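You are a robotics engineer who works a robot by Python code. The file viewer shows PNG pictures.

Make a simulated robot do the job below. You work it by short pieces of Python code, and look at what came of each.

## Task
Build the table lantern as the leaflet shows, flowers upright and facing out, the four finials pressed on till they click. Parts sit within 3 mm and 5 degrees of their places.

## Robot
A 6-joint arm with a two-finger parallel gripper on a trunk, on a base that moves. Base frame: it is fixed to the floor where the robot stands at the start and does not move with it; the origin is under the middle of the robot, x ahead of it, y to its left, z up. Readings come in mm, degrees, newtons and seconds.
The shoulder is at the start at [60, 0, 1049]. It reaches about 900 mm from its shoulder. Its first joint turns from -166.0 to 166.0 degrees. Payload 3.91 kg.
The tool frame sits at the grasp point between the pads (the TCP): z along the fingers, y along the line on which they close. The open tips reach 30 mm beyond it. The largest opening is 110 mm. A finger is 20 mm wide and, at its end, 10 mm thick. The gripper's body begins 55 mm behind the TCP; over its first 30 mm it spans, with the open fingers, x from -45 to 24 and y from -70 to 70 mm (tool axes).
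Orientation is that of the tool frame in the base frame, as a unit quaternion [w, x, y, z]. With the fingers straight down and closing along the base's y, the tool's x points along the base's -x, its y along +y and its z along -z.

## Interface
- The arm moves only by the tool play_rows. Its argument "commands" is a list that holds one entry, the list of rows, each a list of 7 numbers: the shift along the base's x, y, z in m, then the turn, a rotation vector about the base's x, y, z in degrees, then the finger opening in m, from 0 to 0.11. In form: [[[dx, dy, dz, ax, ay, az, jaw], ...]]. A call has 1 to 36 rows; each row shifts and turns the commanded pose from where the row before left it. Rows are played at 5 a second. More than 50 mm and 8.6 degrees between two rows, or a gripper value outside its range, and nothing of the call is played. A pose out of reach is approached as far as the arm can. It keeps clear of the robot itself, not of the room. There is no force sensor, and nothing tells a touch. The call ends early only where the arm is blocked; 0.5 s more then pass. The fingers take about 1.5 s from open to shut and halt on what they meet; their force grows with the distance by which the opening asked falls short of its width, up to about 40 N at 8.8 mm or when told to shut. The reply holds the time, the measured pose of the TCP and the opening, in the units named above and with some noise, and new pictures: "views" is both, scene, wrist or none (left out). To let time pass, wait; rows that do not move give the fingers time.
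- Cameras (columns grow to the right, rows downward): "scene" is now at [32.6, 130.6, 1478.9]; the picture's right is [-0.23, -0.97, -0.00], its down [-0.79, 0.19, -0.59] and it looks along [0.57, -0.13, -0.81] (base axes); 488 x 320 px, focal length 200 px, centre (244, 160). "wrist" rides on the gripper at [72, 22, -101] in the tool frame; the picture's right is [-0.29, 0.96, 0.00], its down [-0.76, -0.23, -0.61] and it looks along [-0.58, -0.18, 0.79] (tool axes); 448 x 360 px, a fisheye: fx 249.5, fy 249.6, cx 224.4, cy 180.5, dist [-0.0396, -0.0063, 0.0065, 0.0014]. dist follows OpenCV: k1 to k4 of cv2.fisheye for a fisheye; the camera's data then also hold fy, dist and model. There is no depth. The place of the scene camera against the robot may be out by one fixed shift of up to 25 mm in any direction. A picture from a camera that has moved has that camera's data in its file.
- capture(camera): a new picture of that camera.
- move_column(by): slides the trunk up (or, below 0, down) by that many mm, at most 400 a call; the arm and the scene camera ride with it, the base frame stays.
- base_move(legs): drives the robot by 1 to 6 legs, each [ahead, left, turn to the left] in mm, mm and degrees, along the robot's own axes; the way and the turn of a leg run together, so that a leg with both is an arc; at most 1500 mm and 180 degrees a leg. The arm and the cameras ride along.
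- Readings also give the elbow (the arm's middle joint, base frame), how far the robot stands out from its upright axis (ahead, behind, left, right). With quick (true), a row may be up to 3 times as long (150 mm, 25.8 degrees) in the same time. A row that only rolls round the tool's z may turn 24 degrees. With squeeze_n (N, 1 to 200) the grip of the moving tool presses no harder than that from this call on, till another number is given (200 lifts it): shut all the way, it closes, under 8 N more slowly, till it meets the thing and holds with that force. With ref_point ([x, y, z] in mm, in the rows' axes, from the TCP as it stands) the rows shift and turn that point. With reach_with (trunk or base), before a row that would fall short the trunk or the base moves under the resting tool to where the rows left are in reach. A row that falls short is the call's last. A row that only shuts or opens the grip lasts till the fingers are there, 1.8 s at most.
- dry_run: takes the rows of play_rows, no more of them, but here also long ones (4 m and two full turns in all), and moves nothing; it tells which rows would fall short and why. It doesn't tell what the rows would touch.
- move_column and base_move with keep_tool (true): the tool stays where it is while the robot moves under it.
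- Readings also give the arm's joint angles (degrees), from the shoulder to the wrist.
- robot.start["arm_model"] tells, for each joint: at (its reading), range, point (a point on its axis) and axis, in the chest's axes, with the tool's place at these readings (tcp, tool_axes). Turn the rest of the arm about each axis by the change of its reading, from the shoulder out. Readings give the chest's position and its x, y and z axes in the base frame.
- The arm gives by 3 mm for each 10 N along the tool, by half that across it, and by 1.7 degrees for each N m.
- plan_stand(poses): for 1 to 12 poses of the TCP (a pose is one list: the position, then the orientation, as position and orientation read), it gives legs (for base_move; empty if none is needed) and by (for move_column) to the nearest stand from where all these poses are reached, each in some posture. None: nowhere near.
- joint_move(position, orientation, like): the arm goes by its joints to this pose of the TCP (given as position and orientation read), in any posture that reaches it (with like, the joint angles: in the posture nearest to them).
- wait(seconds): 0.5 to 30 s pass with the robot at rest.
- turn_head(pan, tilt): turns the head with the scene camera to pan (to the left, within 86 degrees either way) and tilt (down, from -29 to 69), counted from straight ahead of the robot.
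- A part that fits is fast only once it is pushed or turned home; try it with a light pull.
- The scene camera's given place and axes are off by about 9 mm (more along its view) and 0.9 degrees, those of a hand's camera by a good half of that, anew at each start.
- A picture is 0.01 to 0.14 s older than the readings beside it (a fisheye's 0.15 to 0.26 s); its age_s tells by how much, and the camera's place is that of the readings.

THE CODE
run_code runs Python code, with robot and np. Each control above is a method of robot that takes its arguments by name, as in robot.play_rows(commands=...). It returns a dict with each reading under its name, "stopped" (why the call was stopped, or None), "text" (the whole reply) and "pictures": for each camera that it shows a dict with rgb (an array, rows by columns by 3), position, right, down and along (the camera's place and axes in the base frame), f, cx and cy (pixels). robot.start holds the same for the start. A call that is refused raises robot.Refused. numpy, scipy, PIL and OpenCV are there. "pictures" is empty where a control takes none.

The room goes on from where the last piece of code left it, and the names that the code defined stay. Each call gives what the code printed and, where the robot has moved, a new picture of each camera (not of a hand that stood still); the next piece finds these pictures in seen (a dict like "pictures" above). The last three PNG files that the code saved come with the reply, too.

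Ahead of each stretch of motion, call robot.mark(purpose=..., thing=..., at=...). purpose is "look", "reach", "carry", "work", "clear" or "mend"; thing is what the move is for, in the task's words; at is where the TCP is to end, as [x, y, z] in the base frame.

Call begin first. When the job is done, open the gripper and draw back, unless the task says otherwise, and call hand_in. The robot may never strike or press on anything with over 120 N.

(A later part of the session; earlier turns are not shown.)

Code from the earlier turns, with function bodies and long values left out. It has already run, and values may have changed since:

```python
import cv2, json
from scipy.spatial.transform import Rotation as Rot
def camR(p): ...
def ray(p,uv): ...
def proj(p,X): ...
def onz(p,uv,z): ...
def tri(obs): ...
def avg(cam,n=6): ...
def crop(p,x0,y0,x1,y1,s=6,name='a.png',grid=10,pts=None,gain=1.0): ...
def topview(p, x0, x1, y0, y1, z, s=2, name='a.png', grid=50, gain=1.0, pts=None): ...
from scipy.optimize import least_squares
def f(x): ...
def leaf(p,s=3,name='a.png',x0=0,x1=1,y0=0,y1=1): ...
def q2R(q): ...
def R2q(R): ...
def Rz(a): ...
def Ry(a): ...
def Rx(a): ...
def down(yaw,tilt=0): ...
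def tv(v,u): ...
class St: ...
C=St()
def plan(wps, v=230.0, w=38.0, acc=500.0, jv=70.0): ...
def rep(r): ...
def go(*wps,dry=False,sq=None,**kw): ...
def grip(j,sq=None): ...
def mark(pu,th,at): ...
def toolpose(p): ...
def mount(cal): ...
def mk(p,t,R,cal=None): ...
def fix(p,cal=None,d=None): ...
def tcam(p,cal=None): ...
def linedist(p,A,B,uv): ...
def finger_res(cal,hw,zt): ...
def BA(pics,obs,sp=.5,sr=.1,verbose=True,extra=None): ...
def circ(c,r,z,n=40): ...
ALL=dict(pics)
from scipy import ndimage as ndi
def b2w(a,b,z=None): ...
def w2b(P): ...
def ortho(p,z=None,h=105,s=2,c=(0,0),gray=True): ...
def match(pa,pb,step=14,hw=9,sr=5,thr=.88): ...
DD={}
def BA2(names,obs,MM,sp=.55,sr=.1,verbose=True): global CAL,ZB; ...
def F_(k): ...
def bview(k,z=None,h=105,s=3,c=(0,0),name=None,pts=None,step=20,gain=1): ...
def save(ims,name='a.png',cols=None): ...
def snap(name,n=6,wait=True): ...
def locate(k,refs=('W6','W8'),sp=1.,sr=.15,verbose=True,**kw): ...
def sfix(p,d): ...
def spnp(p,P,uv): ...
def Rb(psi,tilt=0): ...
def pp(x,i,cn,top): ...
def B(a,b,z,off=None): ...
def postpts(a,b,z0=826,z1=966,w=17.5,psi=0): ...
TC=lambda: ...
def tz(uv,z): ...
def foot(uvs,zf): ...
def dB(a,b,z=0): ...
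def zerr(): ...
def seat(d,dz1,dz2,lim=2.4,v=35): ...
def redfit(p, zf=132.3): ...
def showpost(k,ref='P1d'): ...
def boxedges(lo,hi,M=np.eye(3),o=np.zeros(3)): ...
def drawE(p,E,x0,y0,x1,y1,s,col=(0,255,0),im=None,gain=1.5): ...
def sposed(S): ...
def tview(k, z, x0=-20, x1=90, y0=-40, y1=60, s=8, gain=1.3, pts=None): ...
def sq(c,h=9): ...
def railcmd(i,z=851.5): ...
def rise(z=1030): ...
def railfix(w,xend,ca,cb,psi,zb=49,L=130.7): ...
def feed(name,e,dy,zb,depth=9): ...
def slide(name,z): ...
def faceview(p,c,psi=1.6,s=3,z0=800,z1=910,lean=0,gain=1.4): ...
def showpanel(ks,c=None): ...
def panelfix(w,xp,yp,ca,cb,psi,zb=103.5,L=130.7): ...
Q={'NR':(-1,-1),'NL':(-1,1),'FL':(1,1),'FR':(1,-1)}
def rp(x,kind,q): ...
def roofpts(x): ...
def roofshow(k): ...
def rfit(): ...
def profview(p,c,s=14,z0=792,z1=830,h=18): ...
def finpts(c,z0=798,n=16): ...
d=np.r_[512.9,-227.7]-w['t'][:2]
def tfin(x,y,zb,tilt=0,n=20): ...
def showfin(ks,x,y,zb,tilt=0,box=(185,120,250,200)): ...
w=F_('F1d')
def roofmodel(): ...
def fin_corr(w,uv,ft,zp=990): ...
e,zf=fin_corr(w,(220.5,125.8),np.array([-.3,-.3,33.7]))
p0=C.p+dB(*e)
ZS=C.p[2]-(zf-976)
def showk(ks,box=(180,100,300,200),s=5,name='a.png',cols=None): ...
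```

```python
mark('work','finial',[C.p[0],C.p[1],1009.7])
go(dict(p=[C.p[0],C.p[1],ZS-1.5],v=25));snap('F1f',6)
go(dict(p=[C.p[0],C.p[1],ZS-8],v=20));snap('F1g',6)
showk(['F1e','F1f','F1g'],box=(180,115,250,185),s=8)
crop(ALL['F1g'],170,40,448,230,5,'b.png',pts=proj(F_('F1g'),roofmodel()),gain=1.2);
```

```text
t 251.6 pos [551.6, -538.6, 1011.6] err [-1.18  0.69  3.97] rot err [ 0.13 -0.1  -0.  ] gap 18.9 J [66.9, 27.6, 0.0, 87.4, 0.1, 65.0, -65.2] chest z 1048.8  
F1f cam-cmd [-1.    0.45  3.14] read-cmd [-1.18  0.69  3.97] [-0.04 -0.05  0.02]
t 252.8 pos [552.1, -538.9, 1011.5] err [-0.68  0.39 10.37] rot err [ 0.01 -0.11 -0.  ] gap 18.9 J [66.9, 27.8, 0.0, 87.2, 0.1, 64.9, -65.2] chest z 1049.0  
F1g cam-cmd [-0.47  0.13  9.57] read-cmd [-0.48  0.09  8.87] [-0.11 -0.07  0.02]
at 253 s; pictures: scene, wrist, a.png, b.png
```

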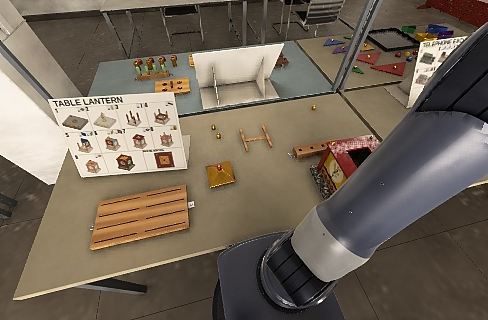

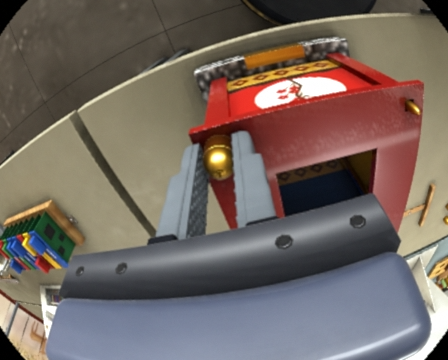

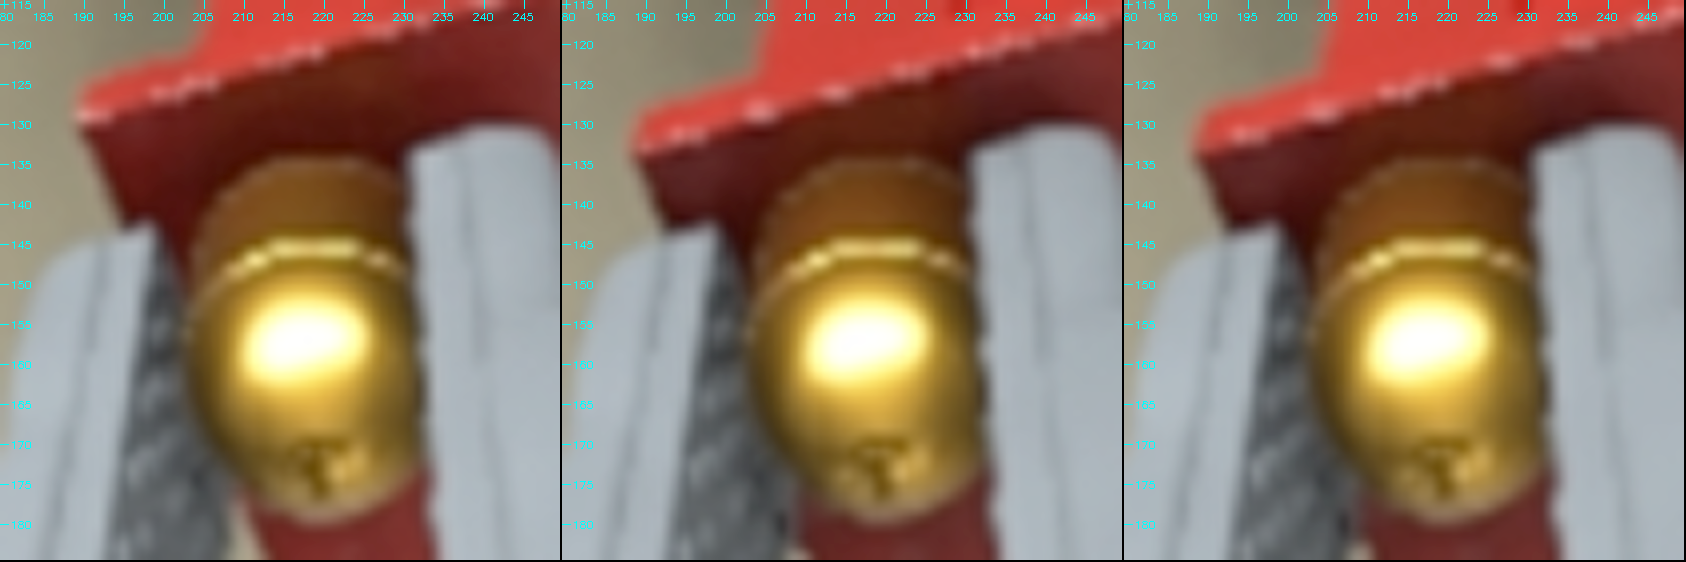

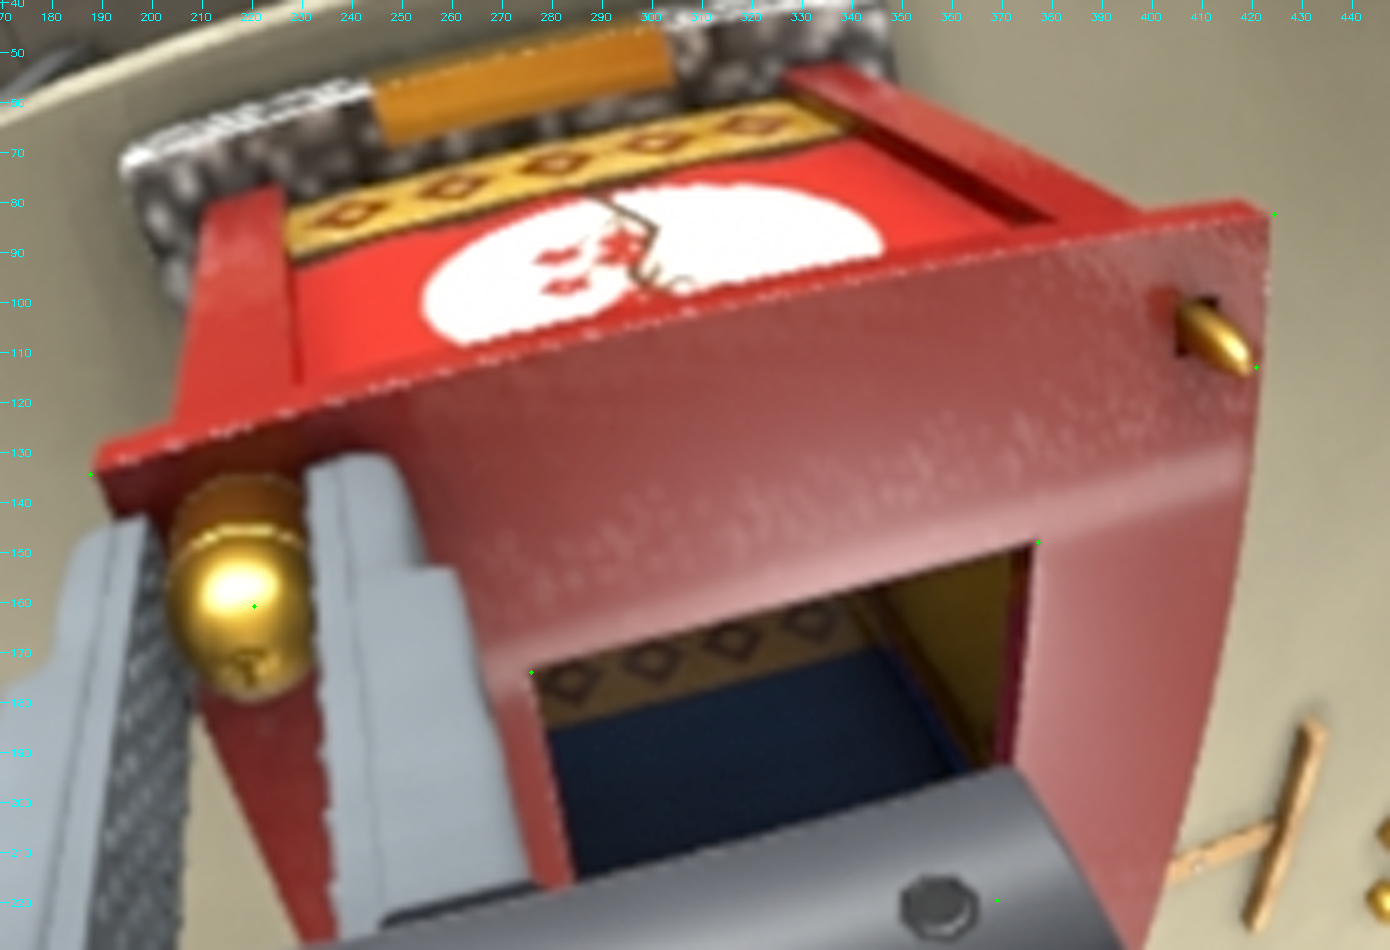

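```python
go(dict(p=[C.p[0],C.p[1],1013.2],v=25));snap('F1h',6)
showk(['F1g','F1h'],box=(180,60,300,185),s=6)
def pnp(k,P,uv,sp=1.5,sr=.15):
    s=least_squares(lambda d:np.r_[((proj(fix(ALL[k],d=d),P)-uv)/.4).ravel(),d[:3]/sp,d[3:]/sr],np.zeros(6));DD[k]=s.x;w=F_(k);print(k,w['t'],w2b(w['t']),np.abs(s.fun[:-6]).max()*.4);return w
def flow(k1,k2,pts,hw=7):
    g=lambda k:cv2.resize(ALL[k]['rgb'].astype(np.float32).mean(2),None,fx=4,fy=4,interpolation=cv2.INTER_CUBIC);A,B_=g(k1),g(k2);o=[]
    for u,v in pts:
        i,j=int(v*4),int(u*4);H=hw*4;S_=28
        m=cv2.matchTemplate(B_[i-H-S_:i+H+S_+1,j-H-S_:j+H+S_+1],A[i-H:i+H+1,j-H:j+H+1],cv2.TM_CCOEFF_NORMED);y,x=np.unravel_index(m.argmax(),m.shape)
        y=min(max(y,1),2*S_-1);x=min(max(x,1),2*S_-1)
        dy=y-S_+.5*(m[y-1,x]-m[y+1,x])/(m[y-1,x]-2*m[y,x]+m[y+1,x]);dx=x-S_+.5*(m[y,x-1]-m[y,x+1])/(m[y,x-1]-2*m[y,x]+m[y,x+1]);o.append([dx/4,dy/4,m.max()])
    return np.array(o)
fp=[(190,130),(276,174),(376,148),(420,83),(197,70),(247,64),(302,50),(224,78)]
print(np.c_[fp,flow('F1g','F1h',fp,5)]);print(np.c_[fp,flow('F1f','F1g',fp,5)])
```

```text
t 254.4 pos [550.3, -538.4, 1016.4] err [-2.48  0.89  3.2 ] rot err [ 0.21  0.14 -0.  ] gap 18.9 J [67.0, 27.2, 0.0, 86.9, 0.0, 66.0, -65.3] chest z 1048.7  
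F1h cam-cmd [-1.96  0.73  3.19] read-cmd [-2.38  0.99  3.  ] [ 0.22  0.15 -0.11]
[[190.   130.     5.15  -2.56   0.94]
 [276.   174.    -1.39  -2.04   0.95]
 [376.   148.    -3.79  -1.64   0.98]
 [420.    83.    -4.98  -0.53   0.98]
 [197.    70.    -0.14   1.06   0.99]
 [247.    64.    -1.03   1.23   0.98]
 [302.    50.    -2.3    1.16   0.95]
 [224.    78.    -0.65   0.99   0.99]]
[[190.   130.    -0.06  -0.16   0.99]
 [276.   174.     0.06  -0.21   0.99]
 [376.   148.     0.27  -0.39   1.  ]
 [420.    83.     0.07  -0.52   0.99]
 [197.    70.     0.32  -0.46   0.99]
 [247.    64.     0.64  -0.53   0.99]
 [302.    50.     0.58  -0.37   0.97]
 [224.    78.     0.53  -0.53   0.99]]
at 255 s; pictures: scene, wrist, a.png
```

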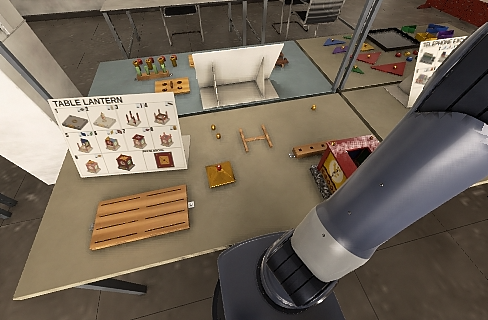

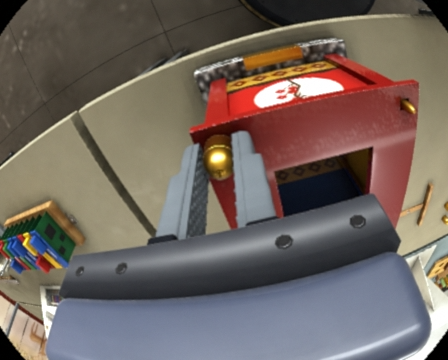

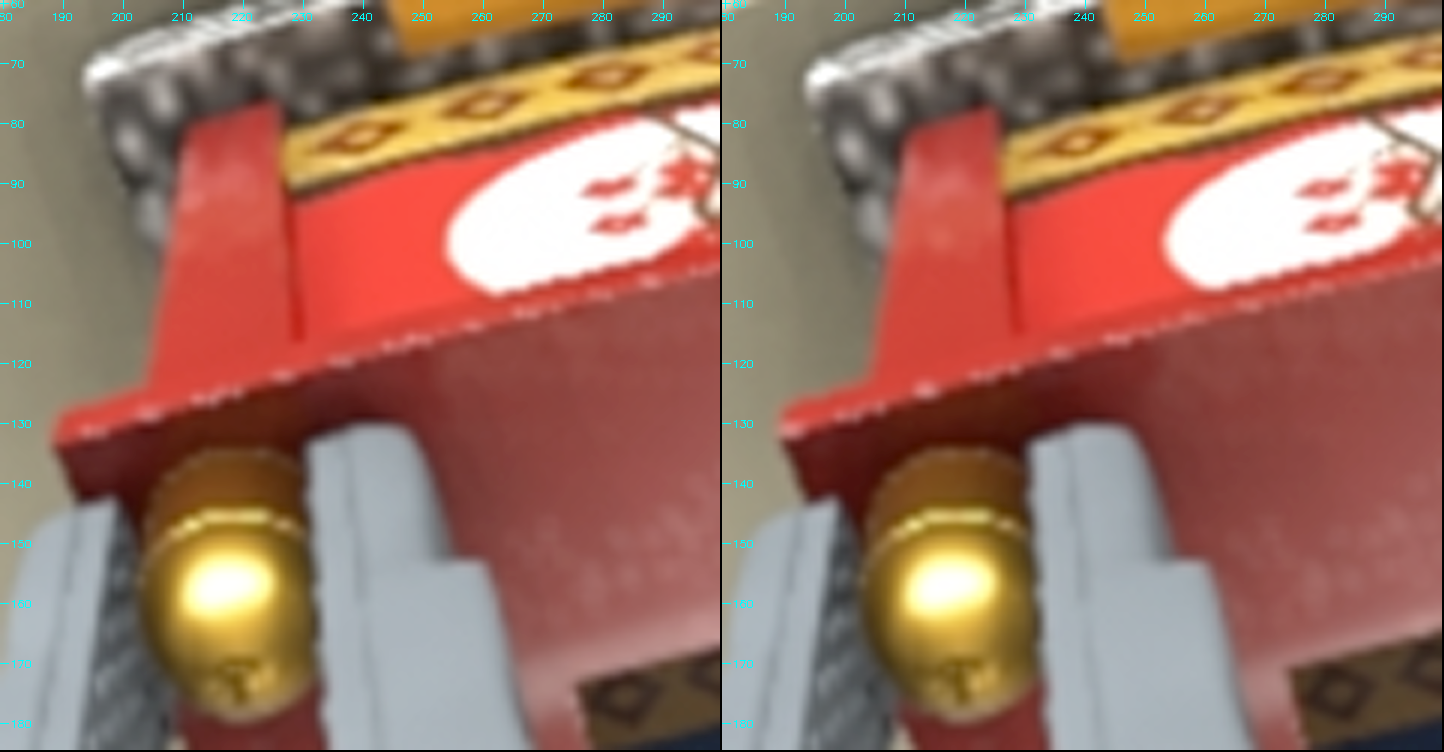

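```python
mark('work','finial',[C.p[0],C.p[1],1009.7])
xy=C.p[:2].copy()
go(dict(p=[*xy,1026],v=60,r=0),dict(p=[*xy,1012],v=50,r=0),dict(p=[*xy,ZS-13],v=22));snap('F1i',6)
fp=[(276,174),(376,148),(420,83),(197,70),(247,64),(302,50),(224,78),(219,146),(218,157)]
print(np.c_[fp,flow('F1g','F1i',fp,5)])
showk(['F1g','F1i'],box=(180,115,250,185),s=9)
```

```text
t 256.5 pos [551.7, -538.6, 1012.2] err [-1.08  0.69 16.07] rot err [-0.19 -0.37 -0.  ] gap 18.9 J [67.0, 27.8, 0.0, 87.3, 0.1, 64.7, -65.3] chest z 1048.9  
F1i cam-cmd [-0.84 -0.32 14.94] read-cmd [-1.08  0.59 16.07] [-0.28 -0.26 -0.1 ]
[[276.   174.    -0.22   0.65   0.99]
 [376.   148.    -0.2    0.77   1.  ]
 [420.    83.     0.13   0.58   0.98]
 [197.    70.     0.77  -0.18   0.99]
 [247.    64.     0.64  -0.01   1.  ]
 [302.    50.     0.85   0.04   0.98]
 [224.    78.     0.72  -0.1    0.99]
 [219.   146.    -0.14   0.02   0.99]
 [218.   157.     0.09   0.1    1.  ]]
at 257 s; pictures: scene, wrist, a.png
```

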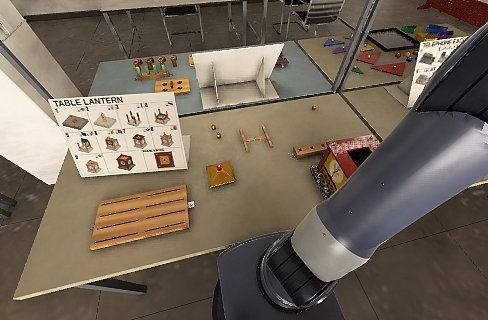

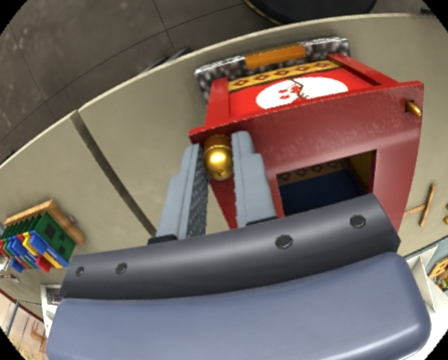

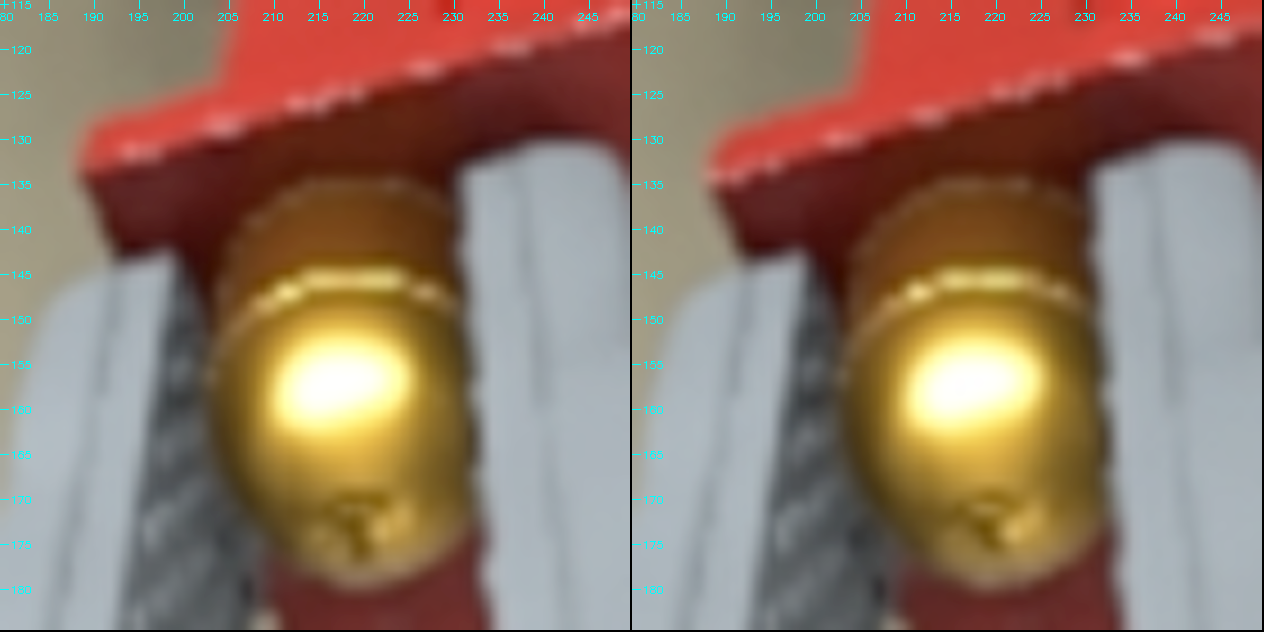

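```python
def dz_flow(k1,k2,pts,P):
    # camera motion between two pictures from static points P seen at pts in k1
    fl=flow(k1,k2,pts,5);w1=F_(k1);ok=fl[:,2]>.9;pts=np.array(pts,float)
    Pw=np.array([onz(w1,uv,z) for uv,z in zip(pts,P)])[ok];uv=(pts+fl[:,:2])[ok]
    def f(d): return np.r_[(proj(mk(w1,w1['t']+d[:3],Rot.from_rotvec(np.radians(d[3:])).as_matrix()@w1['R']),Pw)-uv).ravel()/.15,d[3:]/.3]
    s=least_squares(f,np.zeros(6),loss='soft_l1');print(k1,'->',k2,'moved',s.x[:3],'rot',s.x[3:],'n',ok.sum(),'res',np.abs(s.fun[:-3]).max().round(1)*.15);return s.x
fp=[(276,174),(376,148),(420,83),(197,70),(247,64),(302,50),(224,78),(412,107),(340,50)];fz=[976,976,972,828,828,828,828,980,828]
for a,b in(('F1e','F1f'),('F1f','F1g'),('F1g','F1h'),('F1g','F1i')): dz_flow(a,b,fp,fz)
go(dict(p=[*xy,1009.2],v=25));snap('F1j',6);dz_flow('F1i','F1j',fp,fz)
```

```text
F1e -> F1f moved [-0.6  -0.44 -7.16] rot [ 0.11 -0.35 -0.03] n 9 res 4.08
F1f -> F1g moved [0.26 0.15 0.2 ] rot [-0.24 -0.07 -0.09] n 9 res 0.36
F1g -> F1h moved [-1.47 -0.09  4.6 ] rot [ 0.29  0.26 -0.01] n 9 res 0.255
F1g -> F1i moved [-0.64  0.4   0.31] rot [-0.38 -0.18 -0.1 ] n 9 res 0.375
t 257.7 pos [551.4, -538.1, 1012.3] err [-1.38  1.19  3.1 ] rot err [-0.09 -0.24 -0.  ] gap 18.9 J [67.0, 27.4, 0.0, 87.5, 0.1, 64.9, -65.3] chest z 1048.0  
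F1j cam-cmd [-1.44  0.31  2.07] read-cmd [-2.08  0.59  1.8 ] [-0.06 -0.2  -0.06]
F1i -> F1j moved [-0.03  0.01 -0.24] rot [0.27 0.19 0.08] n 9 res 0.49499999999999994
at 258 s; pictures: scene, wrist
```

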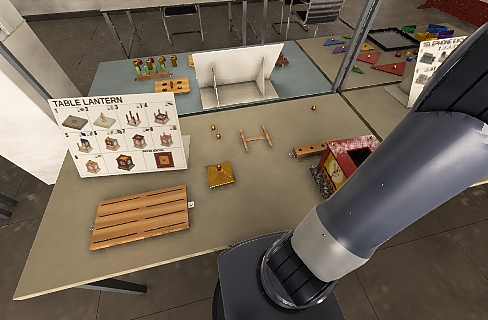

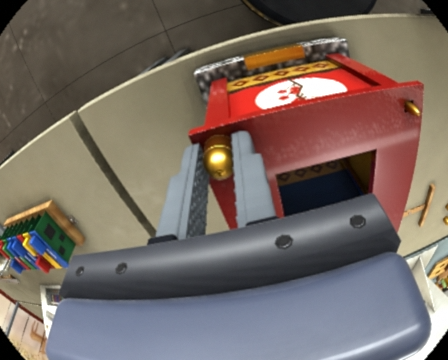

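```python
go(dict(p=[*xy,1011.2],v=20));snap('F1k',6);dz_flow('F1j','F1k',fp,fz)
print(np.c_[fp,flow('F1j','F1k',fp,5)])
showk(['F1j','F1k'],box=(180,60,300,185),s=6)
```

```text
t 258.7 pos [552.2, -538.6, 1013.3] err [-0.58  0.69  2.1 ] rot err [-0.23 -0.03 -0.  ] gap 18.9 J [66.8, 27.3, 0.0, 87.3, 0.0, 65.2, -65.1] chest z 1048.4  
F1k cam-cmd [0.09 0.87 2.02] read-cmd [-0.58  0.69  2.1 ] [-0.07  0.07  0.01]
F1j -> F1k moved [-0.3  -0.43  1.11] rot [ 0.16 -0.08 -0.12] n 9 res 1.2149999999999999
[[276.   174.     0.23  -0.54   0.99]
 [376.   148.    -0.68  -0.78   0.99]
 [420.    83.    -1.1   -0.73   0.98]
 [197.    70.    -0.04  -0.28   0.99]
 [247.    64.    -0.08  -0.48   0.99]
 [302.    50.    -0.63  -0.2    0.94]
 [224.    78.     0.09  -0.17   0.99]
 [412.   107.    -0.69  -2.04   1.  ]
 [340.    50.    -0.78  -0.33   1.  ]]
at 259 s; pictures: scene, wrist, a.png
```

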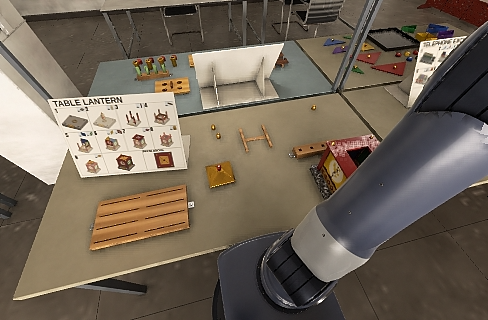

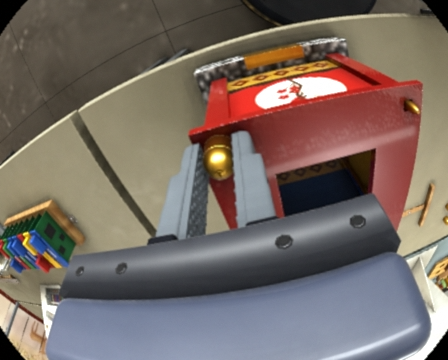

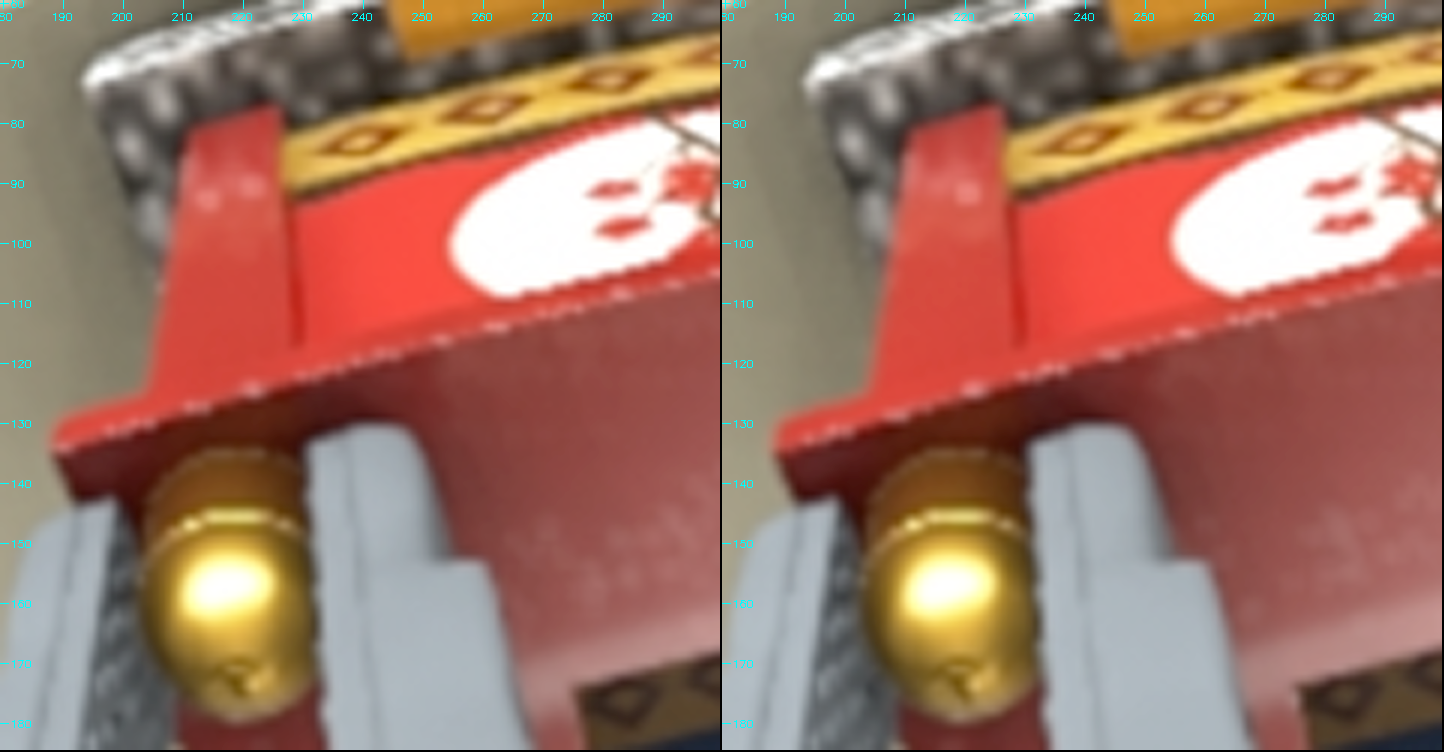

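```python
def lk(k1,k2,pts,hw=5):
    A=ndi.gaussian_filter(ALL[k1]['rgb'].astype(float),(.7,.7,0));B_=ndi.gaussian_filter(ALL[k2]['rgb'].astype(float),(.7,.7,0))
    Bs=[ndi.spline_filter(B_[...,c]) for c in range(3)];o=[];f0=flow(k1,k2,pts,hw)
    for (u,v),d0 in zip(pts,f0):
        yy,xx=np.mgrid[v-hw:v+hw+1,u-hw:u+hw+1];T=A[yy,xx]
        def f(d): return (np.stack([ndi.map_coordinates(b,[yy+d[1],xx+d[0]],prefilter=False) for b in Bs],-1)*d[2]+d[3]-T).ravel()
        s=least_squares(f,[*(d0[:2] if np.abs(d0[:2]).max()<6 else (0,0)),1,0]);cov=np.linalg.inv(s.jac.T@s.jac)*np.mean(s.fun**2)*6;o.append([*s.x[:2],*np.sqrt(np.diag(cov))[:2]])
    return np.array(o)
stat=[((197,72),828),((203,83),828),((245,58),828),((248,66),828),((302,50),828),((318,46),828),((340,43),828),((235,70),828),((431,186),812),((420,222),812),((402,212),800),((76,113),798),((50,203),820),((88,222),820),((30,245),850)]
test=[('roofFR',(190,131),974),('roofFL',(418,84),974),('openNR',(277,174),976),('openNL',(375,149),976),('pinFL',(412,107),982),('footFR',(211,81),828),('footFR2',(224,78),828),('rail',(240,83),845),('flower',(285,94),905),('groove',(229,114),940)]
def analyse(k1,k2,stat,test):
    w1=F_(k1);pts=[p for p,_ in stat];fl=lk(k1,k2,pts);Pw=np.array([onz(w1,p,z) for p,z in stat]);uv=np.array(pts)+fl[:,:2];sg=np.maximum(fl[:,2:],.06)
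    cam=lambda d:mk(w1,w1['t']+d[:3],Rot.from_rotvec(np.radians(d[3:])).as_matrix()@w1['R'])
    dr=np.degrees(Rot.from_matrix(ALL[k2]['raw'][1]@ALL[k1]['raw'][1].T).as_rotvec())
    s=least_squares(lambda d:np.r_[((proj(cam(d),Pw)-uv)/sg).ravel(),(d[3:]-dr)/.1],np.zeros(6),loss='soft_l1')
    print(k1,k2,'hand moved',s.x,'+-',np.sqrt(np.diag(np.linalg.inv(s.jac.T@s.jac)))[:3],'rms',np.sqrt(np.mean(s.fun**2)).round(1))
    fl=lk(k1,k2,[p for _,p,_ in test])
    for (n_,p,z),f_ in zip(test,fl):
        P=onz(w1,p,z);e=proj(cam(s.x),P)-p;up_=proj(cam(s.x),P+[0,0,1])-proj(cam(s.x),P)
        print('  ',n_,'flow',f_[:2],'if still',e,'resid',f_[:2]-e,'+-',f_[2:],'per mm up',up_)
for a,b in(('F1g','F1h'),('F1i','F1j'),('F1j','F1k')): analyse(a,b,stat,test)
```

```text
F1g F1h hand moved [-1.72  0.38  4.91  0.15  0.19 -0.02] +- [0.11 0.08 0.11] rms 6.6
   roofFR flow [ 1.1 -1.2] if still [ 0.48 -0.7 ] resid [ 0.62 -0.49] +- [0.19 0.12] per mm up [-0.17  0.68]
   roofFL flow [-5.07 -0.47] if still [-5.2  -0.26] resid [ 0.13 -0.21] +- [0.06 0.04] per mm up [0.79 0.44]
   openNR flow [-1.27 -2.07] if still [-2.04 -1.97] resid [ 0.76 -0.1 ] +- [0.14 0.13] per mm up [0.25 0.83]
   openNL flow [-3.75 -1.69] if still [-4.19 -1.51] resid [ 0.44 -0.19] +- [0.06 0.06] per mm up [0.6  0.68]
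   pinFL flow [-4.61 -1.06] if still [-5.19 -0.79] resid [ 0.58 -0.26] +- [0.04 0.04] per mm up [0.78 0.55]
   footFR flow [-0.28  0.92] if still [-0.41  0.92] resid [0.12 0.  ] +- [0.02 0.03] per mm up [-0.03  0.21]
   footFR2 flow [-0.61  0.95] if still [-0.65  0.95] resid [0.04 0.  ] +- [0.04 0.04] per mm up [0.01 0.2 ]
   rail flow [-1.09  0.77] if still [-0.96  0.83] resid [-0.14 -0.06] +- [0.13 0.05] per mm up [0.06 0.23]
   flower flow [-1.35  0.04] if still [-2.07  0.44] resid [ 0.72 -0.4 ] +- [0.05 0.03] per mm up [0.25 0.33]
   groove flow [-0.66 -1.14] if still [-0.78 -0.01] resid [ 0.13 -1.13] +- [0.06 0.12] per mm up [0.03 0.49]
F1i F1j hand moved [-0.45  0.63  0.33  0.07  0.11  0.  ] +- [0.11 0.07 0.17] rms 1.8
   roofFR flow [ 0.04 -0.11] if still [-0.89  0.6 ] resid [ 0.93 -0.72] +- [0.07 0.04] per mm up [-0.19  0.71]
   roofFL flow [-0.43  0.29] if still [-1.19  0.29] resid [ 0.76 -0.  ] +- [0.08 0.05] per mm up [0.81 0.46]
   openNR flow [-0.33  0.24] if still [-1.07  0.39] resid [ 0.74 -0.14] +- [0.04 0.02] per mm up [0.25 0.86]
   openNL flow [-0.27  0.15] if still [-1.14  0.31] resid [ 0.86 -0.15] +- [0.02 0.02] per mm up [0.61 0.71]
   pinFL flow [-0.97  0.16] if still [-1.21  0.28] resid [ 0.23 -0.12] +- [0.05 0.05] per mm up [0.8  0.58]
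   footFR flow [-0.68  0.65] if still [-0.66  0.65] resid [-0.03  0.  ] +- [0.02 0.02] per mm up [-0.04  0.21]
   footFR2 flow [-0.56  0.62] if still [-0.69  0.64] resid [ 0.13 -0.02] +- [0.04 0.03] per mm up [0.  0.2]
   rail flow [-1.13  0.72] if still [-0.74  0.62] resid [-0.39  0.1 ] +- [0.13 0.05] per mm up [0.06 0.23]
   flower flow [-0.95  0.55] if still [-0.95  0.56] resid [-0.   -0.01] +- [0.09 0.04] per mm up [0.25 0.35]
   groove flow [-0.45  0.14] if still [-0.92  0.61] resid [ 0.48 -0.47] +- [0.08 0.21] per mm up [0.03 0.51]
F1j F1k hand moved [ 0.38  0.12  1.97 -0.01  0.11  0.  ] +- [0.12 0.08 0.11] rms 1.9
   roofFR flow [-0.18  0.14] if still [ 0.11 -1.81] resid [-0.28  1.95] +- [0.1  0.07] per mm up [-0.18  0.69]
   roofFL flow [-1.08 -0.72] if still [-1.69 -1.33] resid [0.61 0.6 ] +- [0.06 0.04] per mm up [0.81 0.45]
   openNR flow [ 0.15 -0.49] if still [-0.62 -1.97] resid [0.77 1.48] +- [0.06 0.04] per mm up [0.25 0.84]
   openNL flow [-0.55 -0.77] if still [-1.22 -1.72] resid [0.67 0.95] +- [0.06 0.06] per mm up [0.61 0.7 ]
   pinFL flow [-0.43 -1.78] if still [-1.63 -1.57] resid [ 1.2  -0.21] +- [0.06 0.05] per mm up [0.8  0.56]
   footFR flow [-0.02 -0.35] if still [-0.02 -0.42] resid [0.   0.08] +- [0.03 0.03] per mm up [-0.04  0.21]
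   footFR2 flow [ 0.02 -0.14] if still [-0.1  -0.41] resid [0.12 0.26] +- [0.04 0.03] per mm up [0.01 0.2 ]
   rail flow [-0.09 -0.15] if still [-0.22 -0.49] resid [0.12 0.34] +- [0.09 0.03] per mm up [0.06 0.23]
   flower flow [ 0.01 -0.62] if still [-0.62 -0.85] resid [0.62 0.23] +- [0.08 0.04] per mm up [0.25 0.34]
   groove flow [0.13 0.01] if still [-0.24 -1.27] resid [0.37 1.27] +- [0.04 0.1 ] per mm up [0.03 0.49]
at 259 s; pictures: none, as the robot has not moved
```

```python
go(dict(p=[*xy,1007.0],v=25))
mark('clear','finial',[*xy,1060])
grip(32)
F2=np.array([354.5,442.]);F3=np.array([413.5,456.5]);OFFP=np.array([-1.2,0.9,1.8])
mark('reach','finial',B(*F2,832,OFFP))
r=go(dict(p=[*xy,1072],r=25),dict(p=B(130,170,1070),R=Rb(5),r=100),dict(p=B(*F2,965,OFFP),R=Rb(10),r=70),dict(p=B(*F2,872,OFFP)))
snap('F2a',8);w=F_('F2a')
prof=[(10,0),(10,6),(10,14),(9.5,17),(7.5,21),(3.5,24),(3,27)]
crop(w,180,90,270,240,7,'a.png',grid=5,pts=proj(w,np.vstack([finpts(b2w(*F2)),finpts(b2w(*F3))])));print(w2b(w['t']),w['t'])
```

```text
t 259.9 pos [551.6, -538.7, 1011.5] err [-1.18  0.59  4.5 ] rot err [-0.23 -0.03 -0.  ] gap 18.9 J [66.8, 27.5, 0.0, 87.5, 0.0, 64.8, -65.1] chest z 1049.1  
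t 260.4 pos [551.5, -537.6, 1008.6] err [-1.28  1.69  1.6 ] rot err [-0.23 -0.03 -0.  ] gap 32.3 J [66.9, 27.6, 0.0, 87.8, -0.1, 64.4, -65.1] chest z 1048.9  
t 265.4 pos [846.0, 55.6, 871.9] err [-2.21 -1.29  1.7 ] rot err [0.07 0.25 0.21] gap 32.3 J [-8.9, 64.9, 0.0, 46.9, 0.1, 68.3, 0.3] chest z 1047.5  
F2a cam-cmd [-1.01 -0.49  1.76] read-cmd [-2.21 -1.19  1.6 ] [-0.14  0.32  0.3 ]
[353.69 440.4 ] [846.6   56.05 871.88]
at 266 s; pictures: scene, wrist, a.png
```

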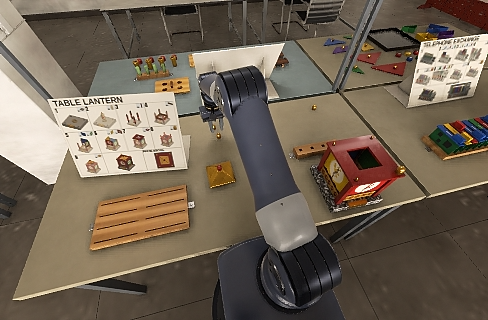

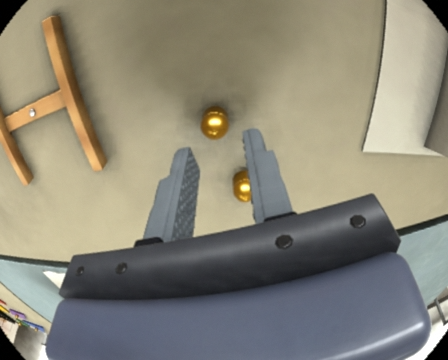

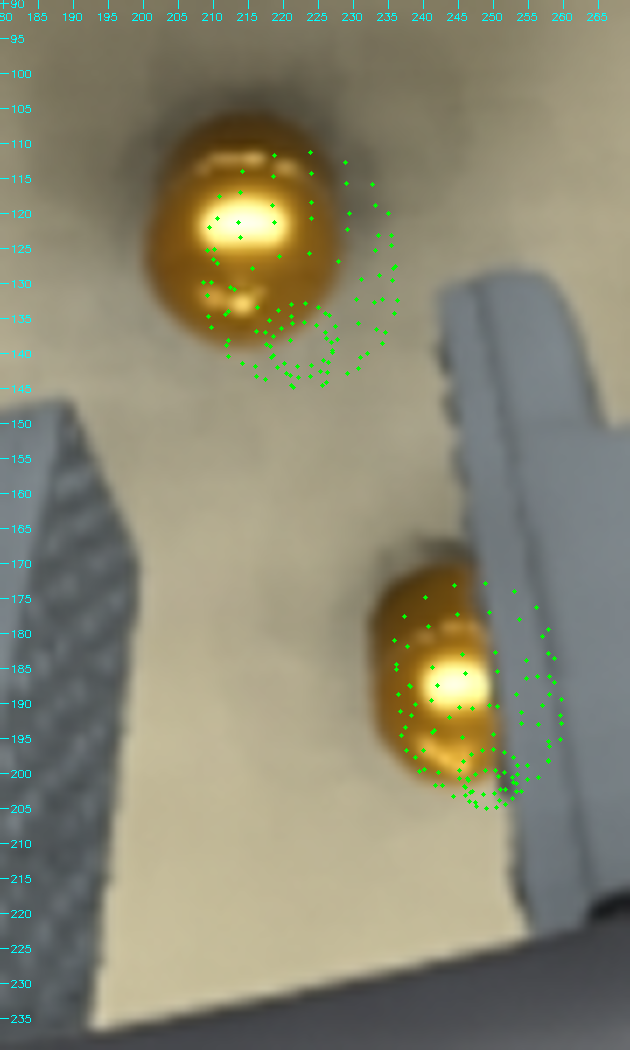

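```python
c=onz(w,(214.5,124.6),811.7);F3=w2b(onz(w,(244.3,188.7),811.7));print(w2b(c),F3)
p0=C.p+np.r_[c[:2]-w['t'][:2],0]
go(dict(p=[p0[0],p0[1],852],r=10),dict(p=[p0[0],p0[1],830.6],j=29,v=70))
snap('F2b',4)
grip(0,sq=40)
snap('F2c',6)
showk(['F1c','F2b','F2c'],box=(190,120,250,190),s=8)
```

```text
[348.77 437.01] [409.69 453.39]
t 267.2 pos [841.8, 52.7, 832.6] err [-2.41  0.25  2.  ] rot err [-0.25  0.07  0.33] gap 29.0 J [-8.9, 67.5, 0.0, 49.1, -0.1, 63.4, 0.4] chest z 1047.5  
F2b cam-cmd [-2.02  1.    0.82] read-cmd [-2.51  0.15  2.1 ] [-0.17  0.04  0.31]
t 268.3 pos [843.3, 52.7, 833.1] err [-0.91  0.25  2.5 ] rot err [-0.25  0.07  0.33] gap 18.9 J [-8.9, 67.6, 0.0, 48.8, -0.1, 63.6, 0.3] chest z 1047.5  
F2c cam-cmd [-0.86  0.65  1.02] read-cmd [-0.91  0.25  2.5 ] [-0.15  0.12  0.3 ]
at 269 s; pictures: scene, wrist, a.png
```

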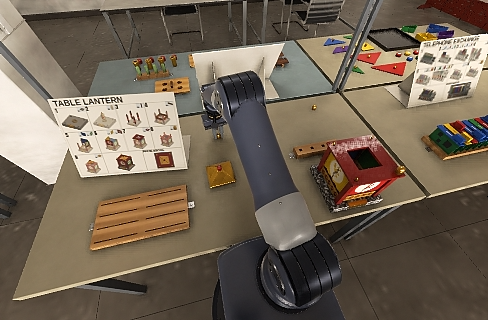

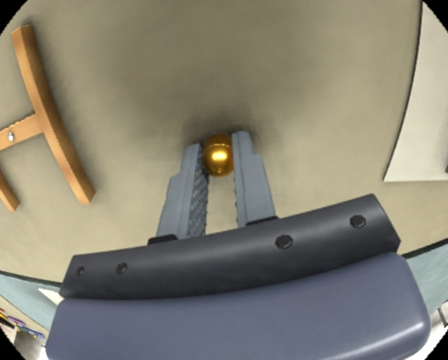

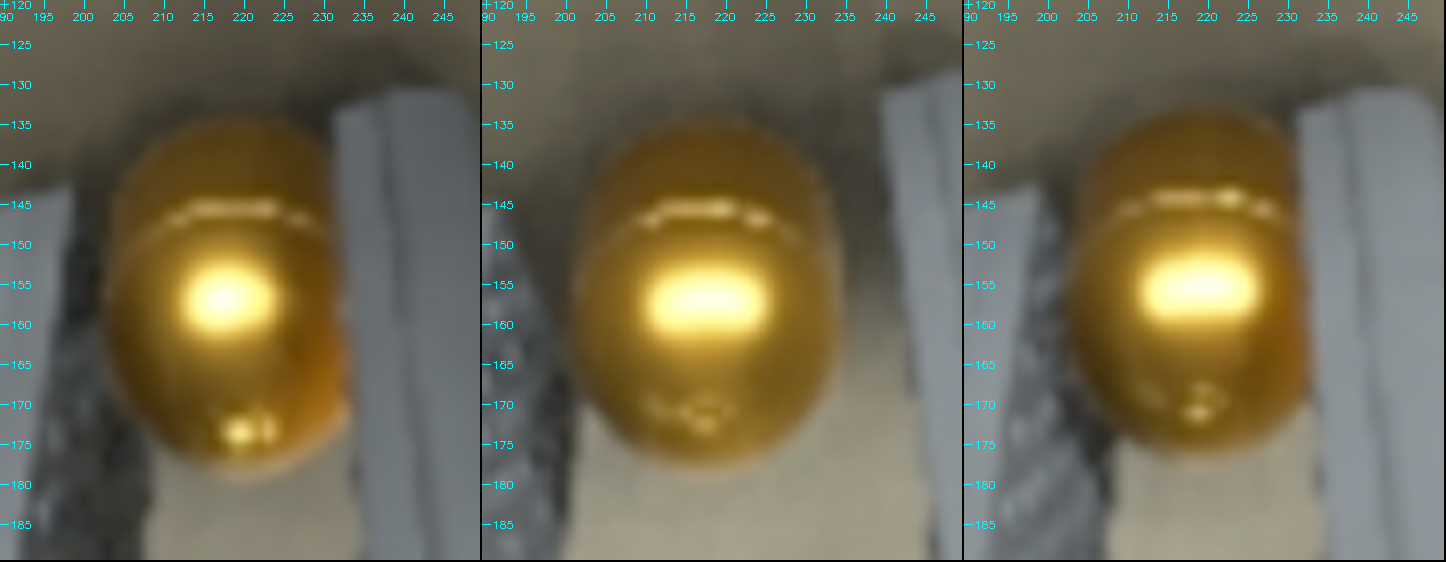

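```python
OFF=np.array([-0.7,1.3,1.6])
mark('carry','finial',B(-70,70,1012))
p0=C.p.copy()
r=go(dict(p=p0+[0,0,140],r=80),dict(p=B(110,230,1075),R=Rb(4),r=100),dict(p=B(-50,85,1078),R=Rb(0),r=20),dict(p=B(-69.7,70.3,1056)))
snap('F2d',8);w=F_('F2d')
crop(w,0,40,330,260,4,'a.png',pts=proj(w,roofmodel()),gain=1.2)
save([crop(w,190,85,250,185,9,None,grid=5,pts=proj(w,roofmodel()),gain=1.3),crop(ALL['F1d'],190,85,250,185,9,None,grid=5,gain=1.3)],'b.png');print(w2b(w['t']),w['t'])
```

```text
t 273.5 pos [520.6, -401.5, 1055.3] err [-0.92  2.13  0.9 ] rot err [-0.31 -0.27  0.23] gap 18.8 J [55.9, 6.7, 0.0, 105.1, 0.0, 68.0, -54.4] chest z 1048.8  
F2d cam-cmd [-0.98  1.07  0.68] read-cmd [-1.02  2.03  1.  ] [-0.11 -0.13  0.25]
[-69.93  70.61] [ 520.52 -402.08 1055.24]
at 274 s; pictures: scene, wrist, a.png, b.png
```

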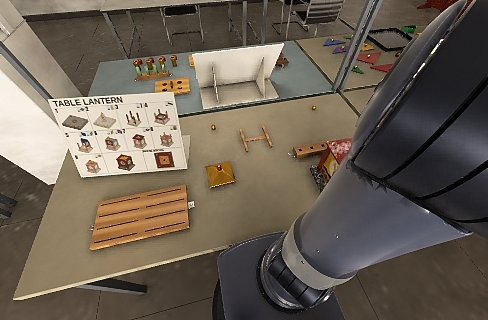

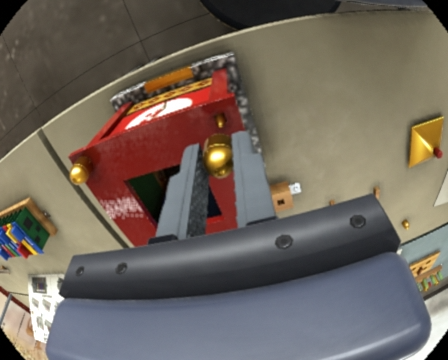

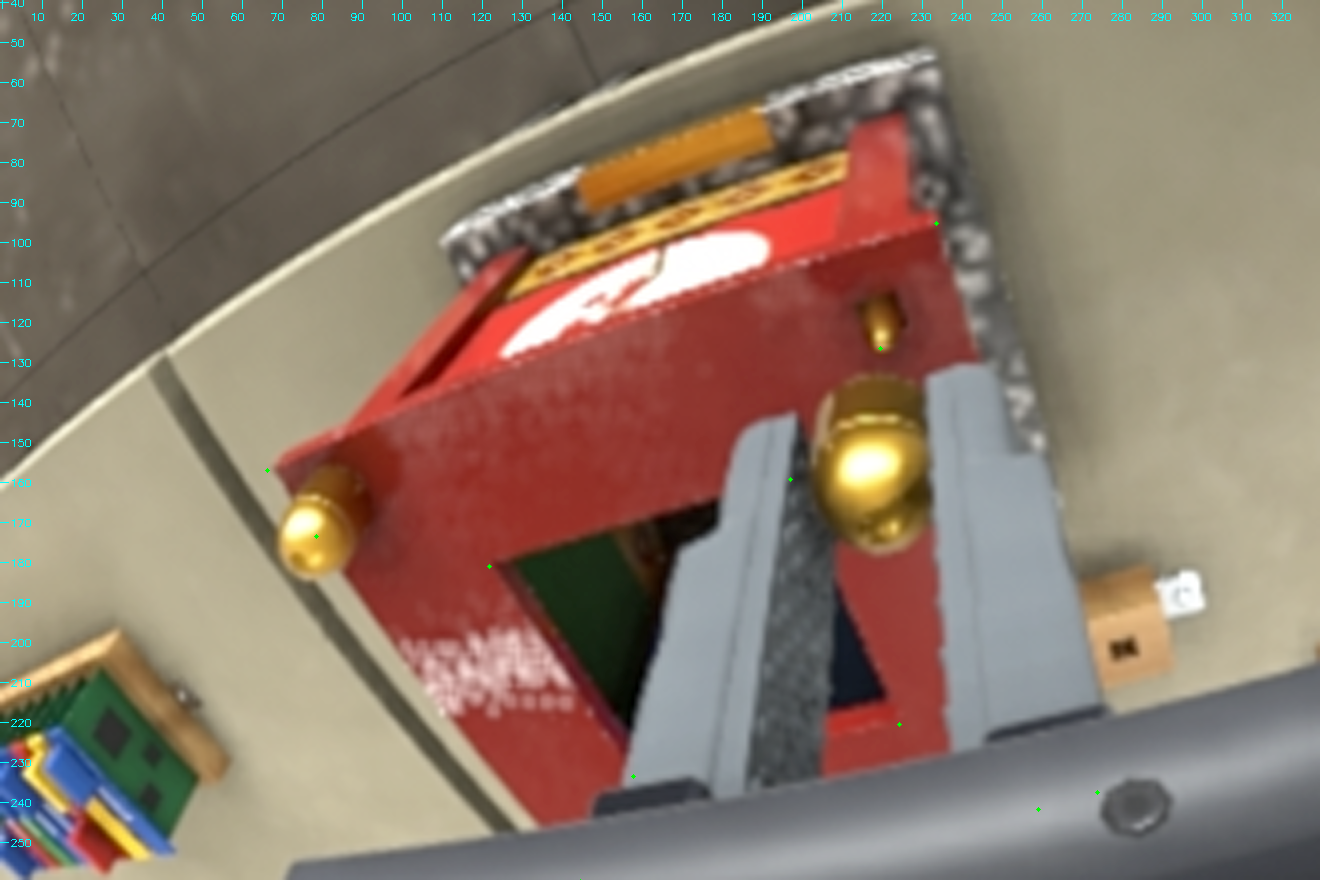

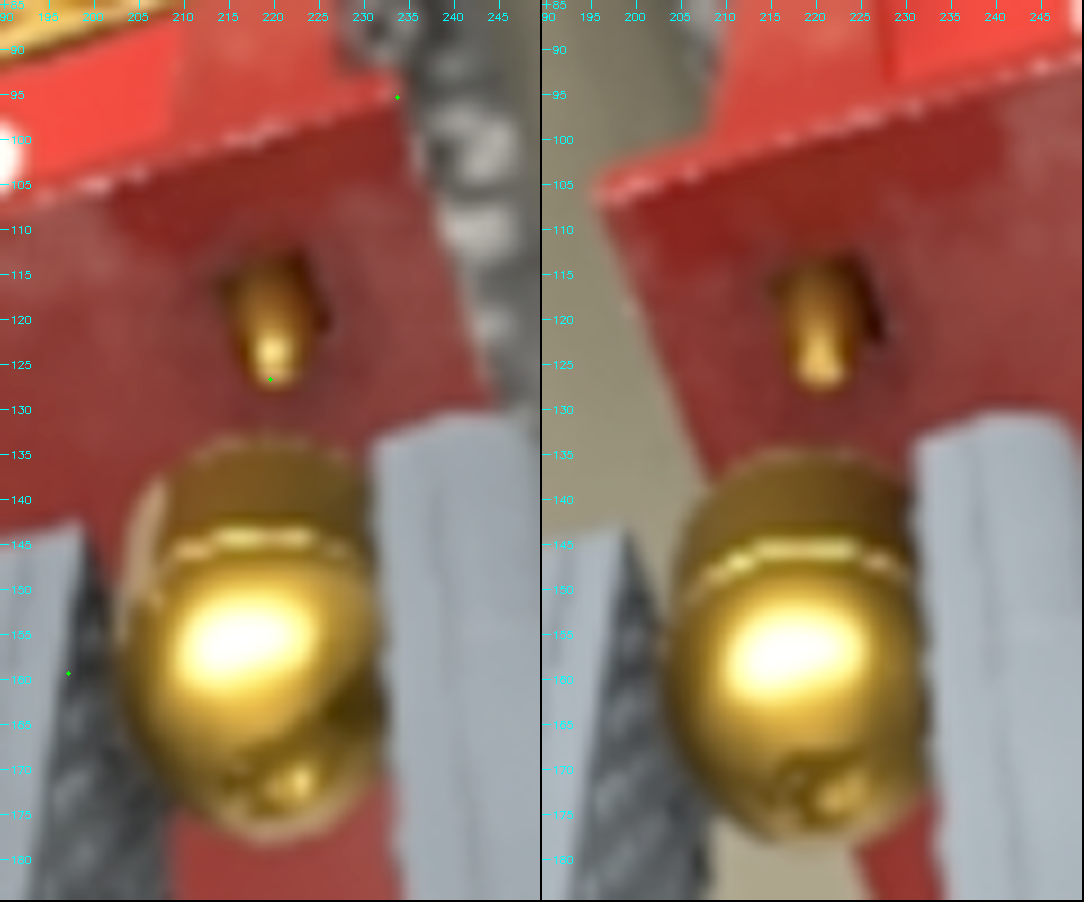

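```python
def press(n,w,uv,ft,over=14.5,pull=2.3):
    e,zf=fin_corr(w,uv,np.array(ft));p0=C.p+dB(*e);xy=p0[:2];ZS=C.p[2]-(zf-977.4);off=w['t'][2]-C.p[2]
    go(dict(p=[*xy,ZS+22],v=80,r=0),dict(p=[*xy,ZS+5],v=30))
    if zerr()>off+2.6: print('resists');snap(n+'e',5);return
    mark('work','finial',[*xy,ZS+off])
    go(dict(p=[*xy,ZS-over],v=24));snap(n+'i',6);zs=ALL[n+'i']['raw'][0][2];print('seat',zs,'expected',ZS+off)
    go(dict(p=[*xy,zs-1.5+pull],v=28));snap(n+'k',6);return zs
zs=press('F2',w,(219.8,125.7),[.25,-.3,34.4])
showk(['F2i','F2k'],box=(40,45,280,215),s=3)
crop(ALL['F2i'],40,45,320,235,5,'b.png',gain=1.2);
```

```text
pin [-70.73  70.41] finial [-70.09  70.19] 1020.8414324028249 corr [-0.64  0.22]
t 275.5 pos [520.3, -401.2, 1018.5] err [-0.55  2.36  2.54] rot err [-0.2  -0.25  0.23] gap 18.8 J [56.0, 9.9, 0.0, 109.1, 0.0, 60.8, -54.6] chest z 1048.8  
t 276.8 pos [520.9, -402.1, 1009.3] err [ 0.05  1.46 12.84] rot err [-0.29 -0.5   0.34] gap 18.9 J [55.9, 11.0, 0.0, 109.7, 0.1, 58.7, -54.5] chest z 1048.6  
F2i cam-cmd [-0.59  1.89 12.23] read-cmd [-0.05  1.46 12.74] [-0.33 -0.43  0.23]
seat 1008.9455461398206 expected 1011.7993241105215
t 278.2 pos [520.9, -401.8, 1011.2] err [0.05 1.76 1.45] rot err [-0.16 -0.6   0.23] gap 18.8 J [56.1, 10.5, 0.0, 109.8, 0.3, 59.2, -54.8] chest z 1048.5  
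F2k cam-cmd [-0.94  0.56  2.37] read-cmd [-0.05  1.76  1.45] [-0.21 -0.46  0.27]
at 279 s; pictures: scene, wrist, a.png, b.png
```

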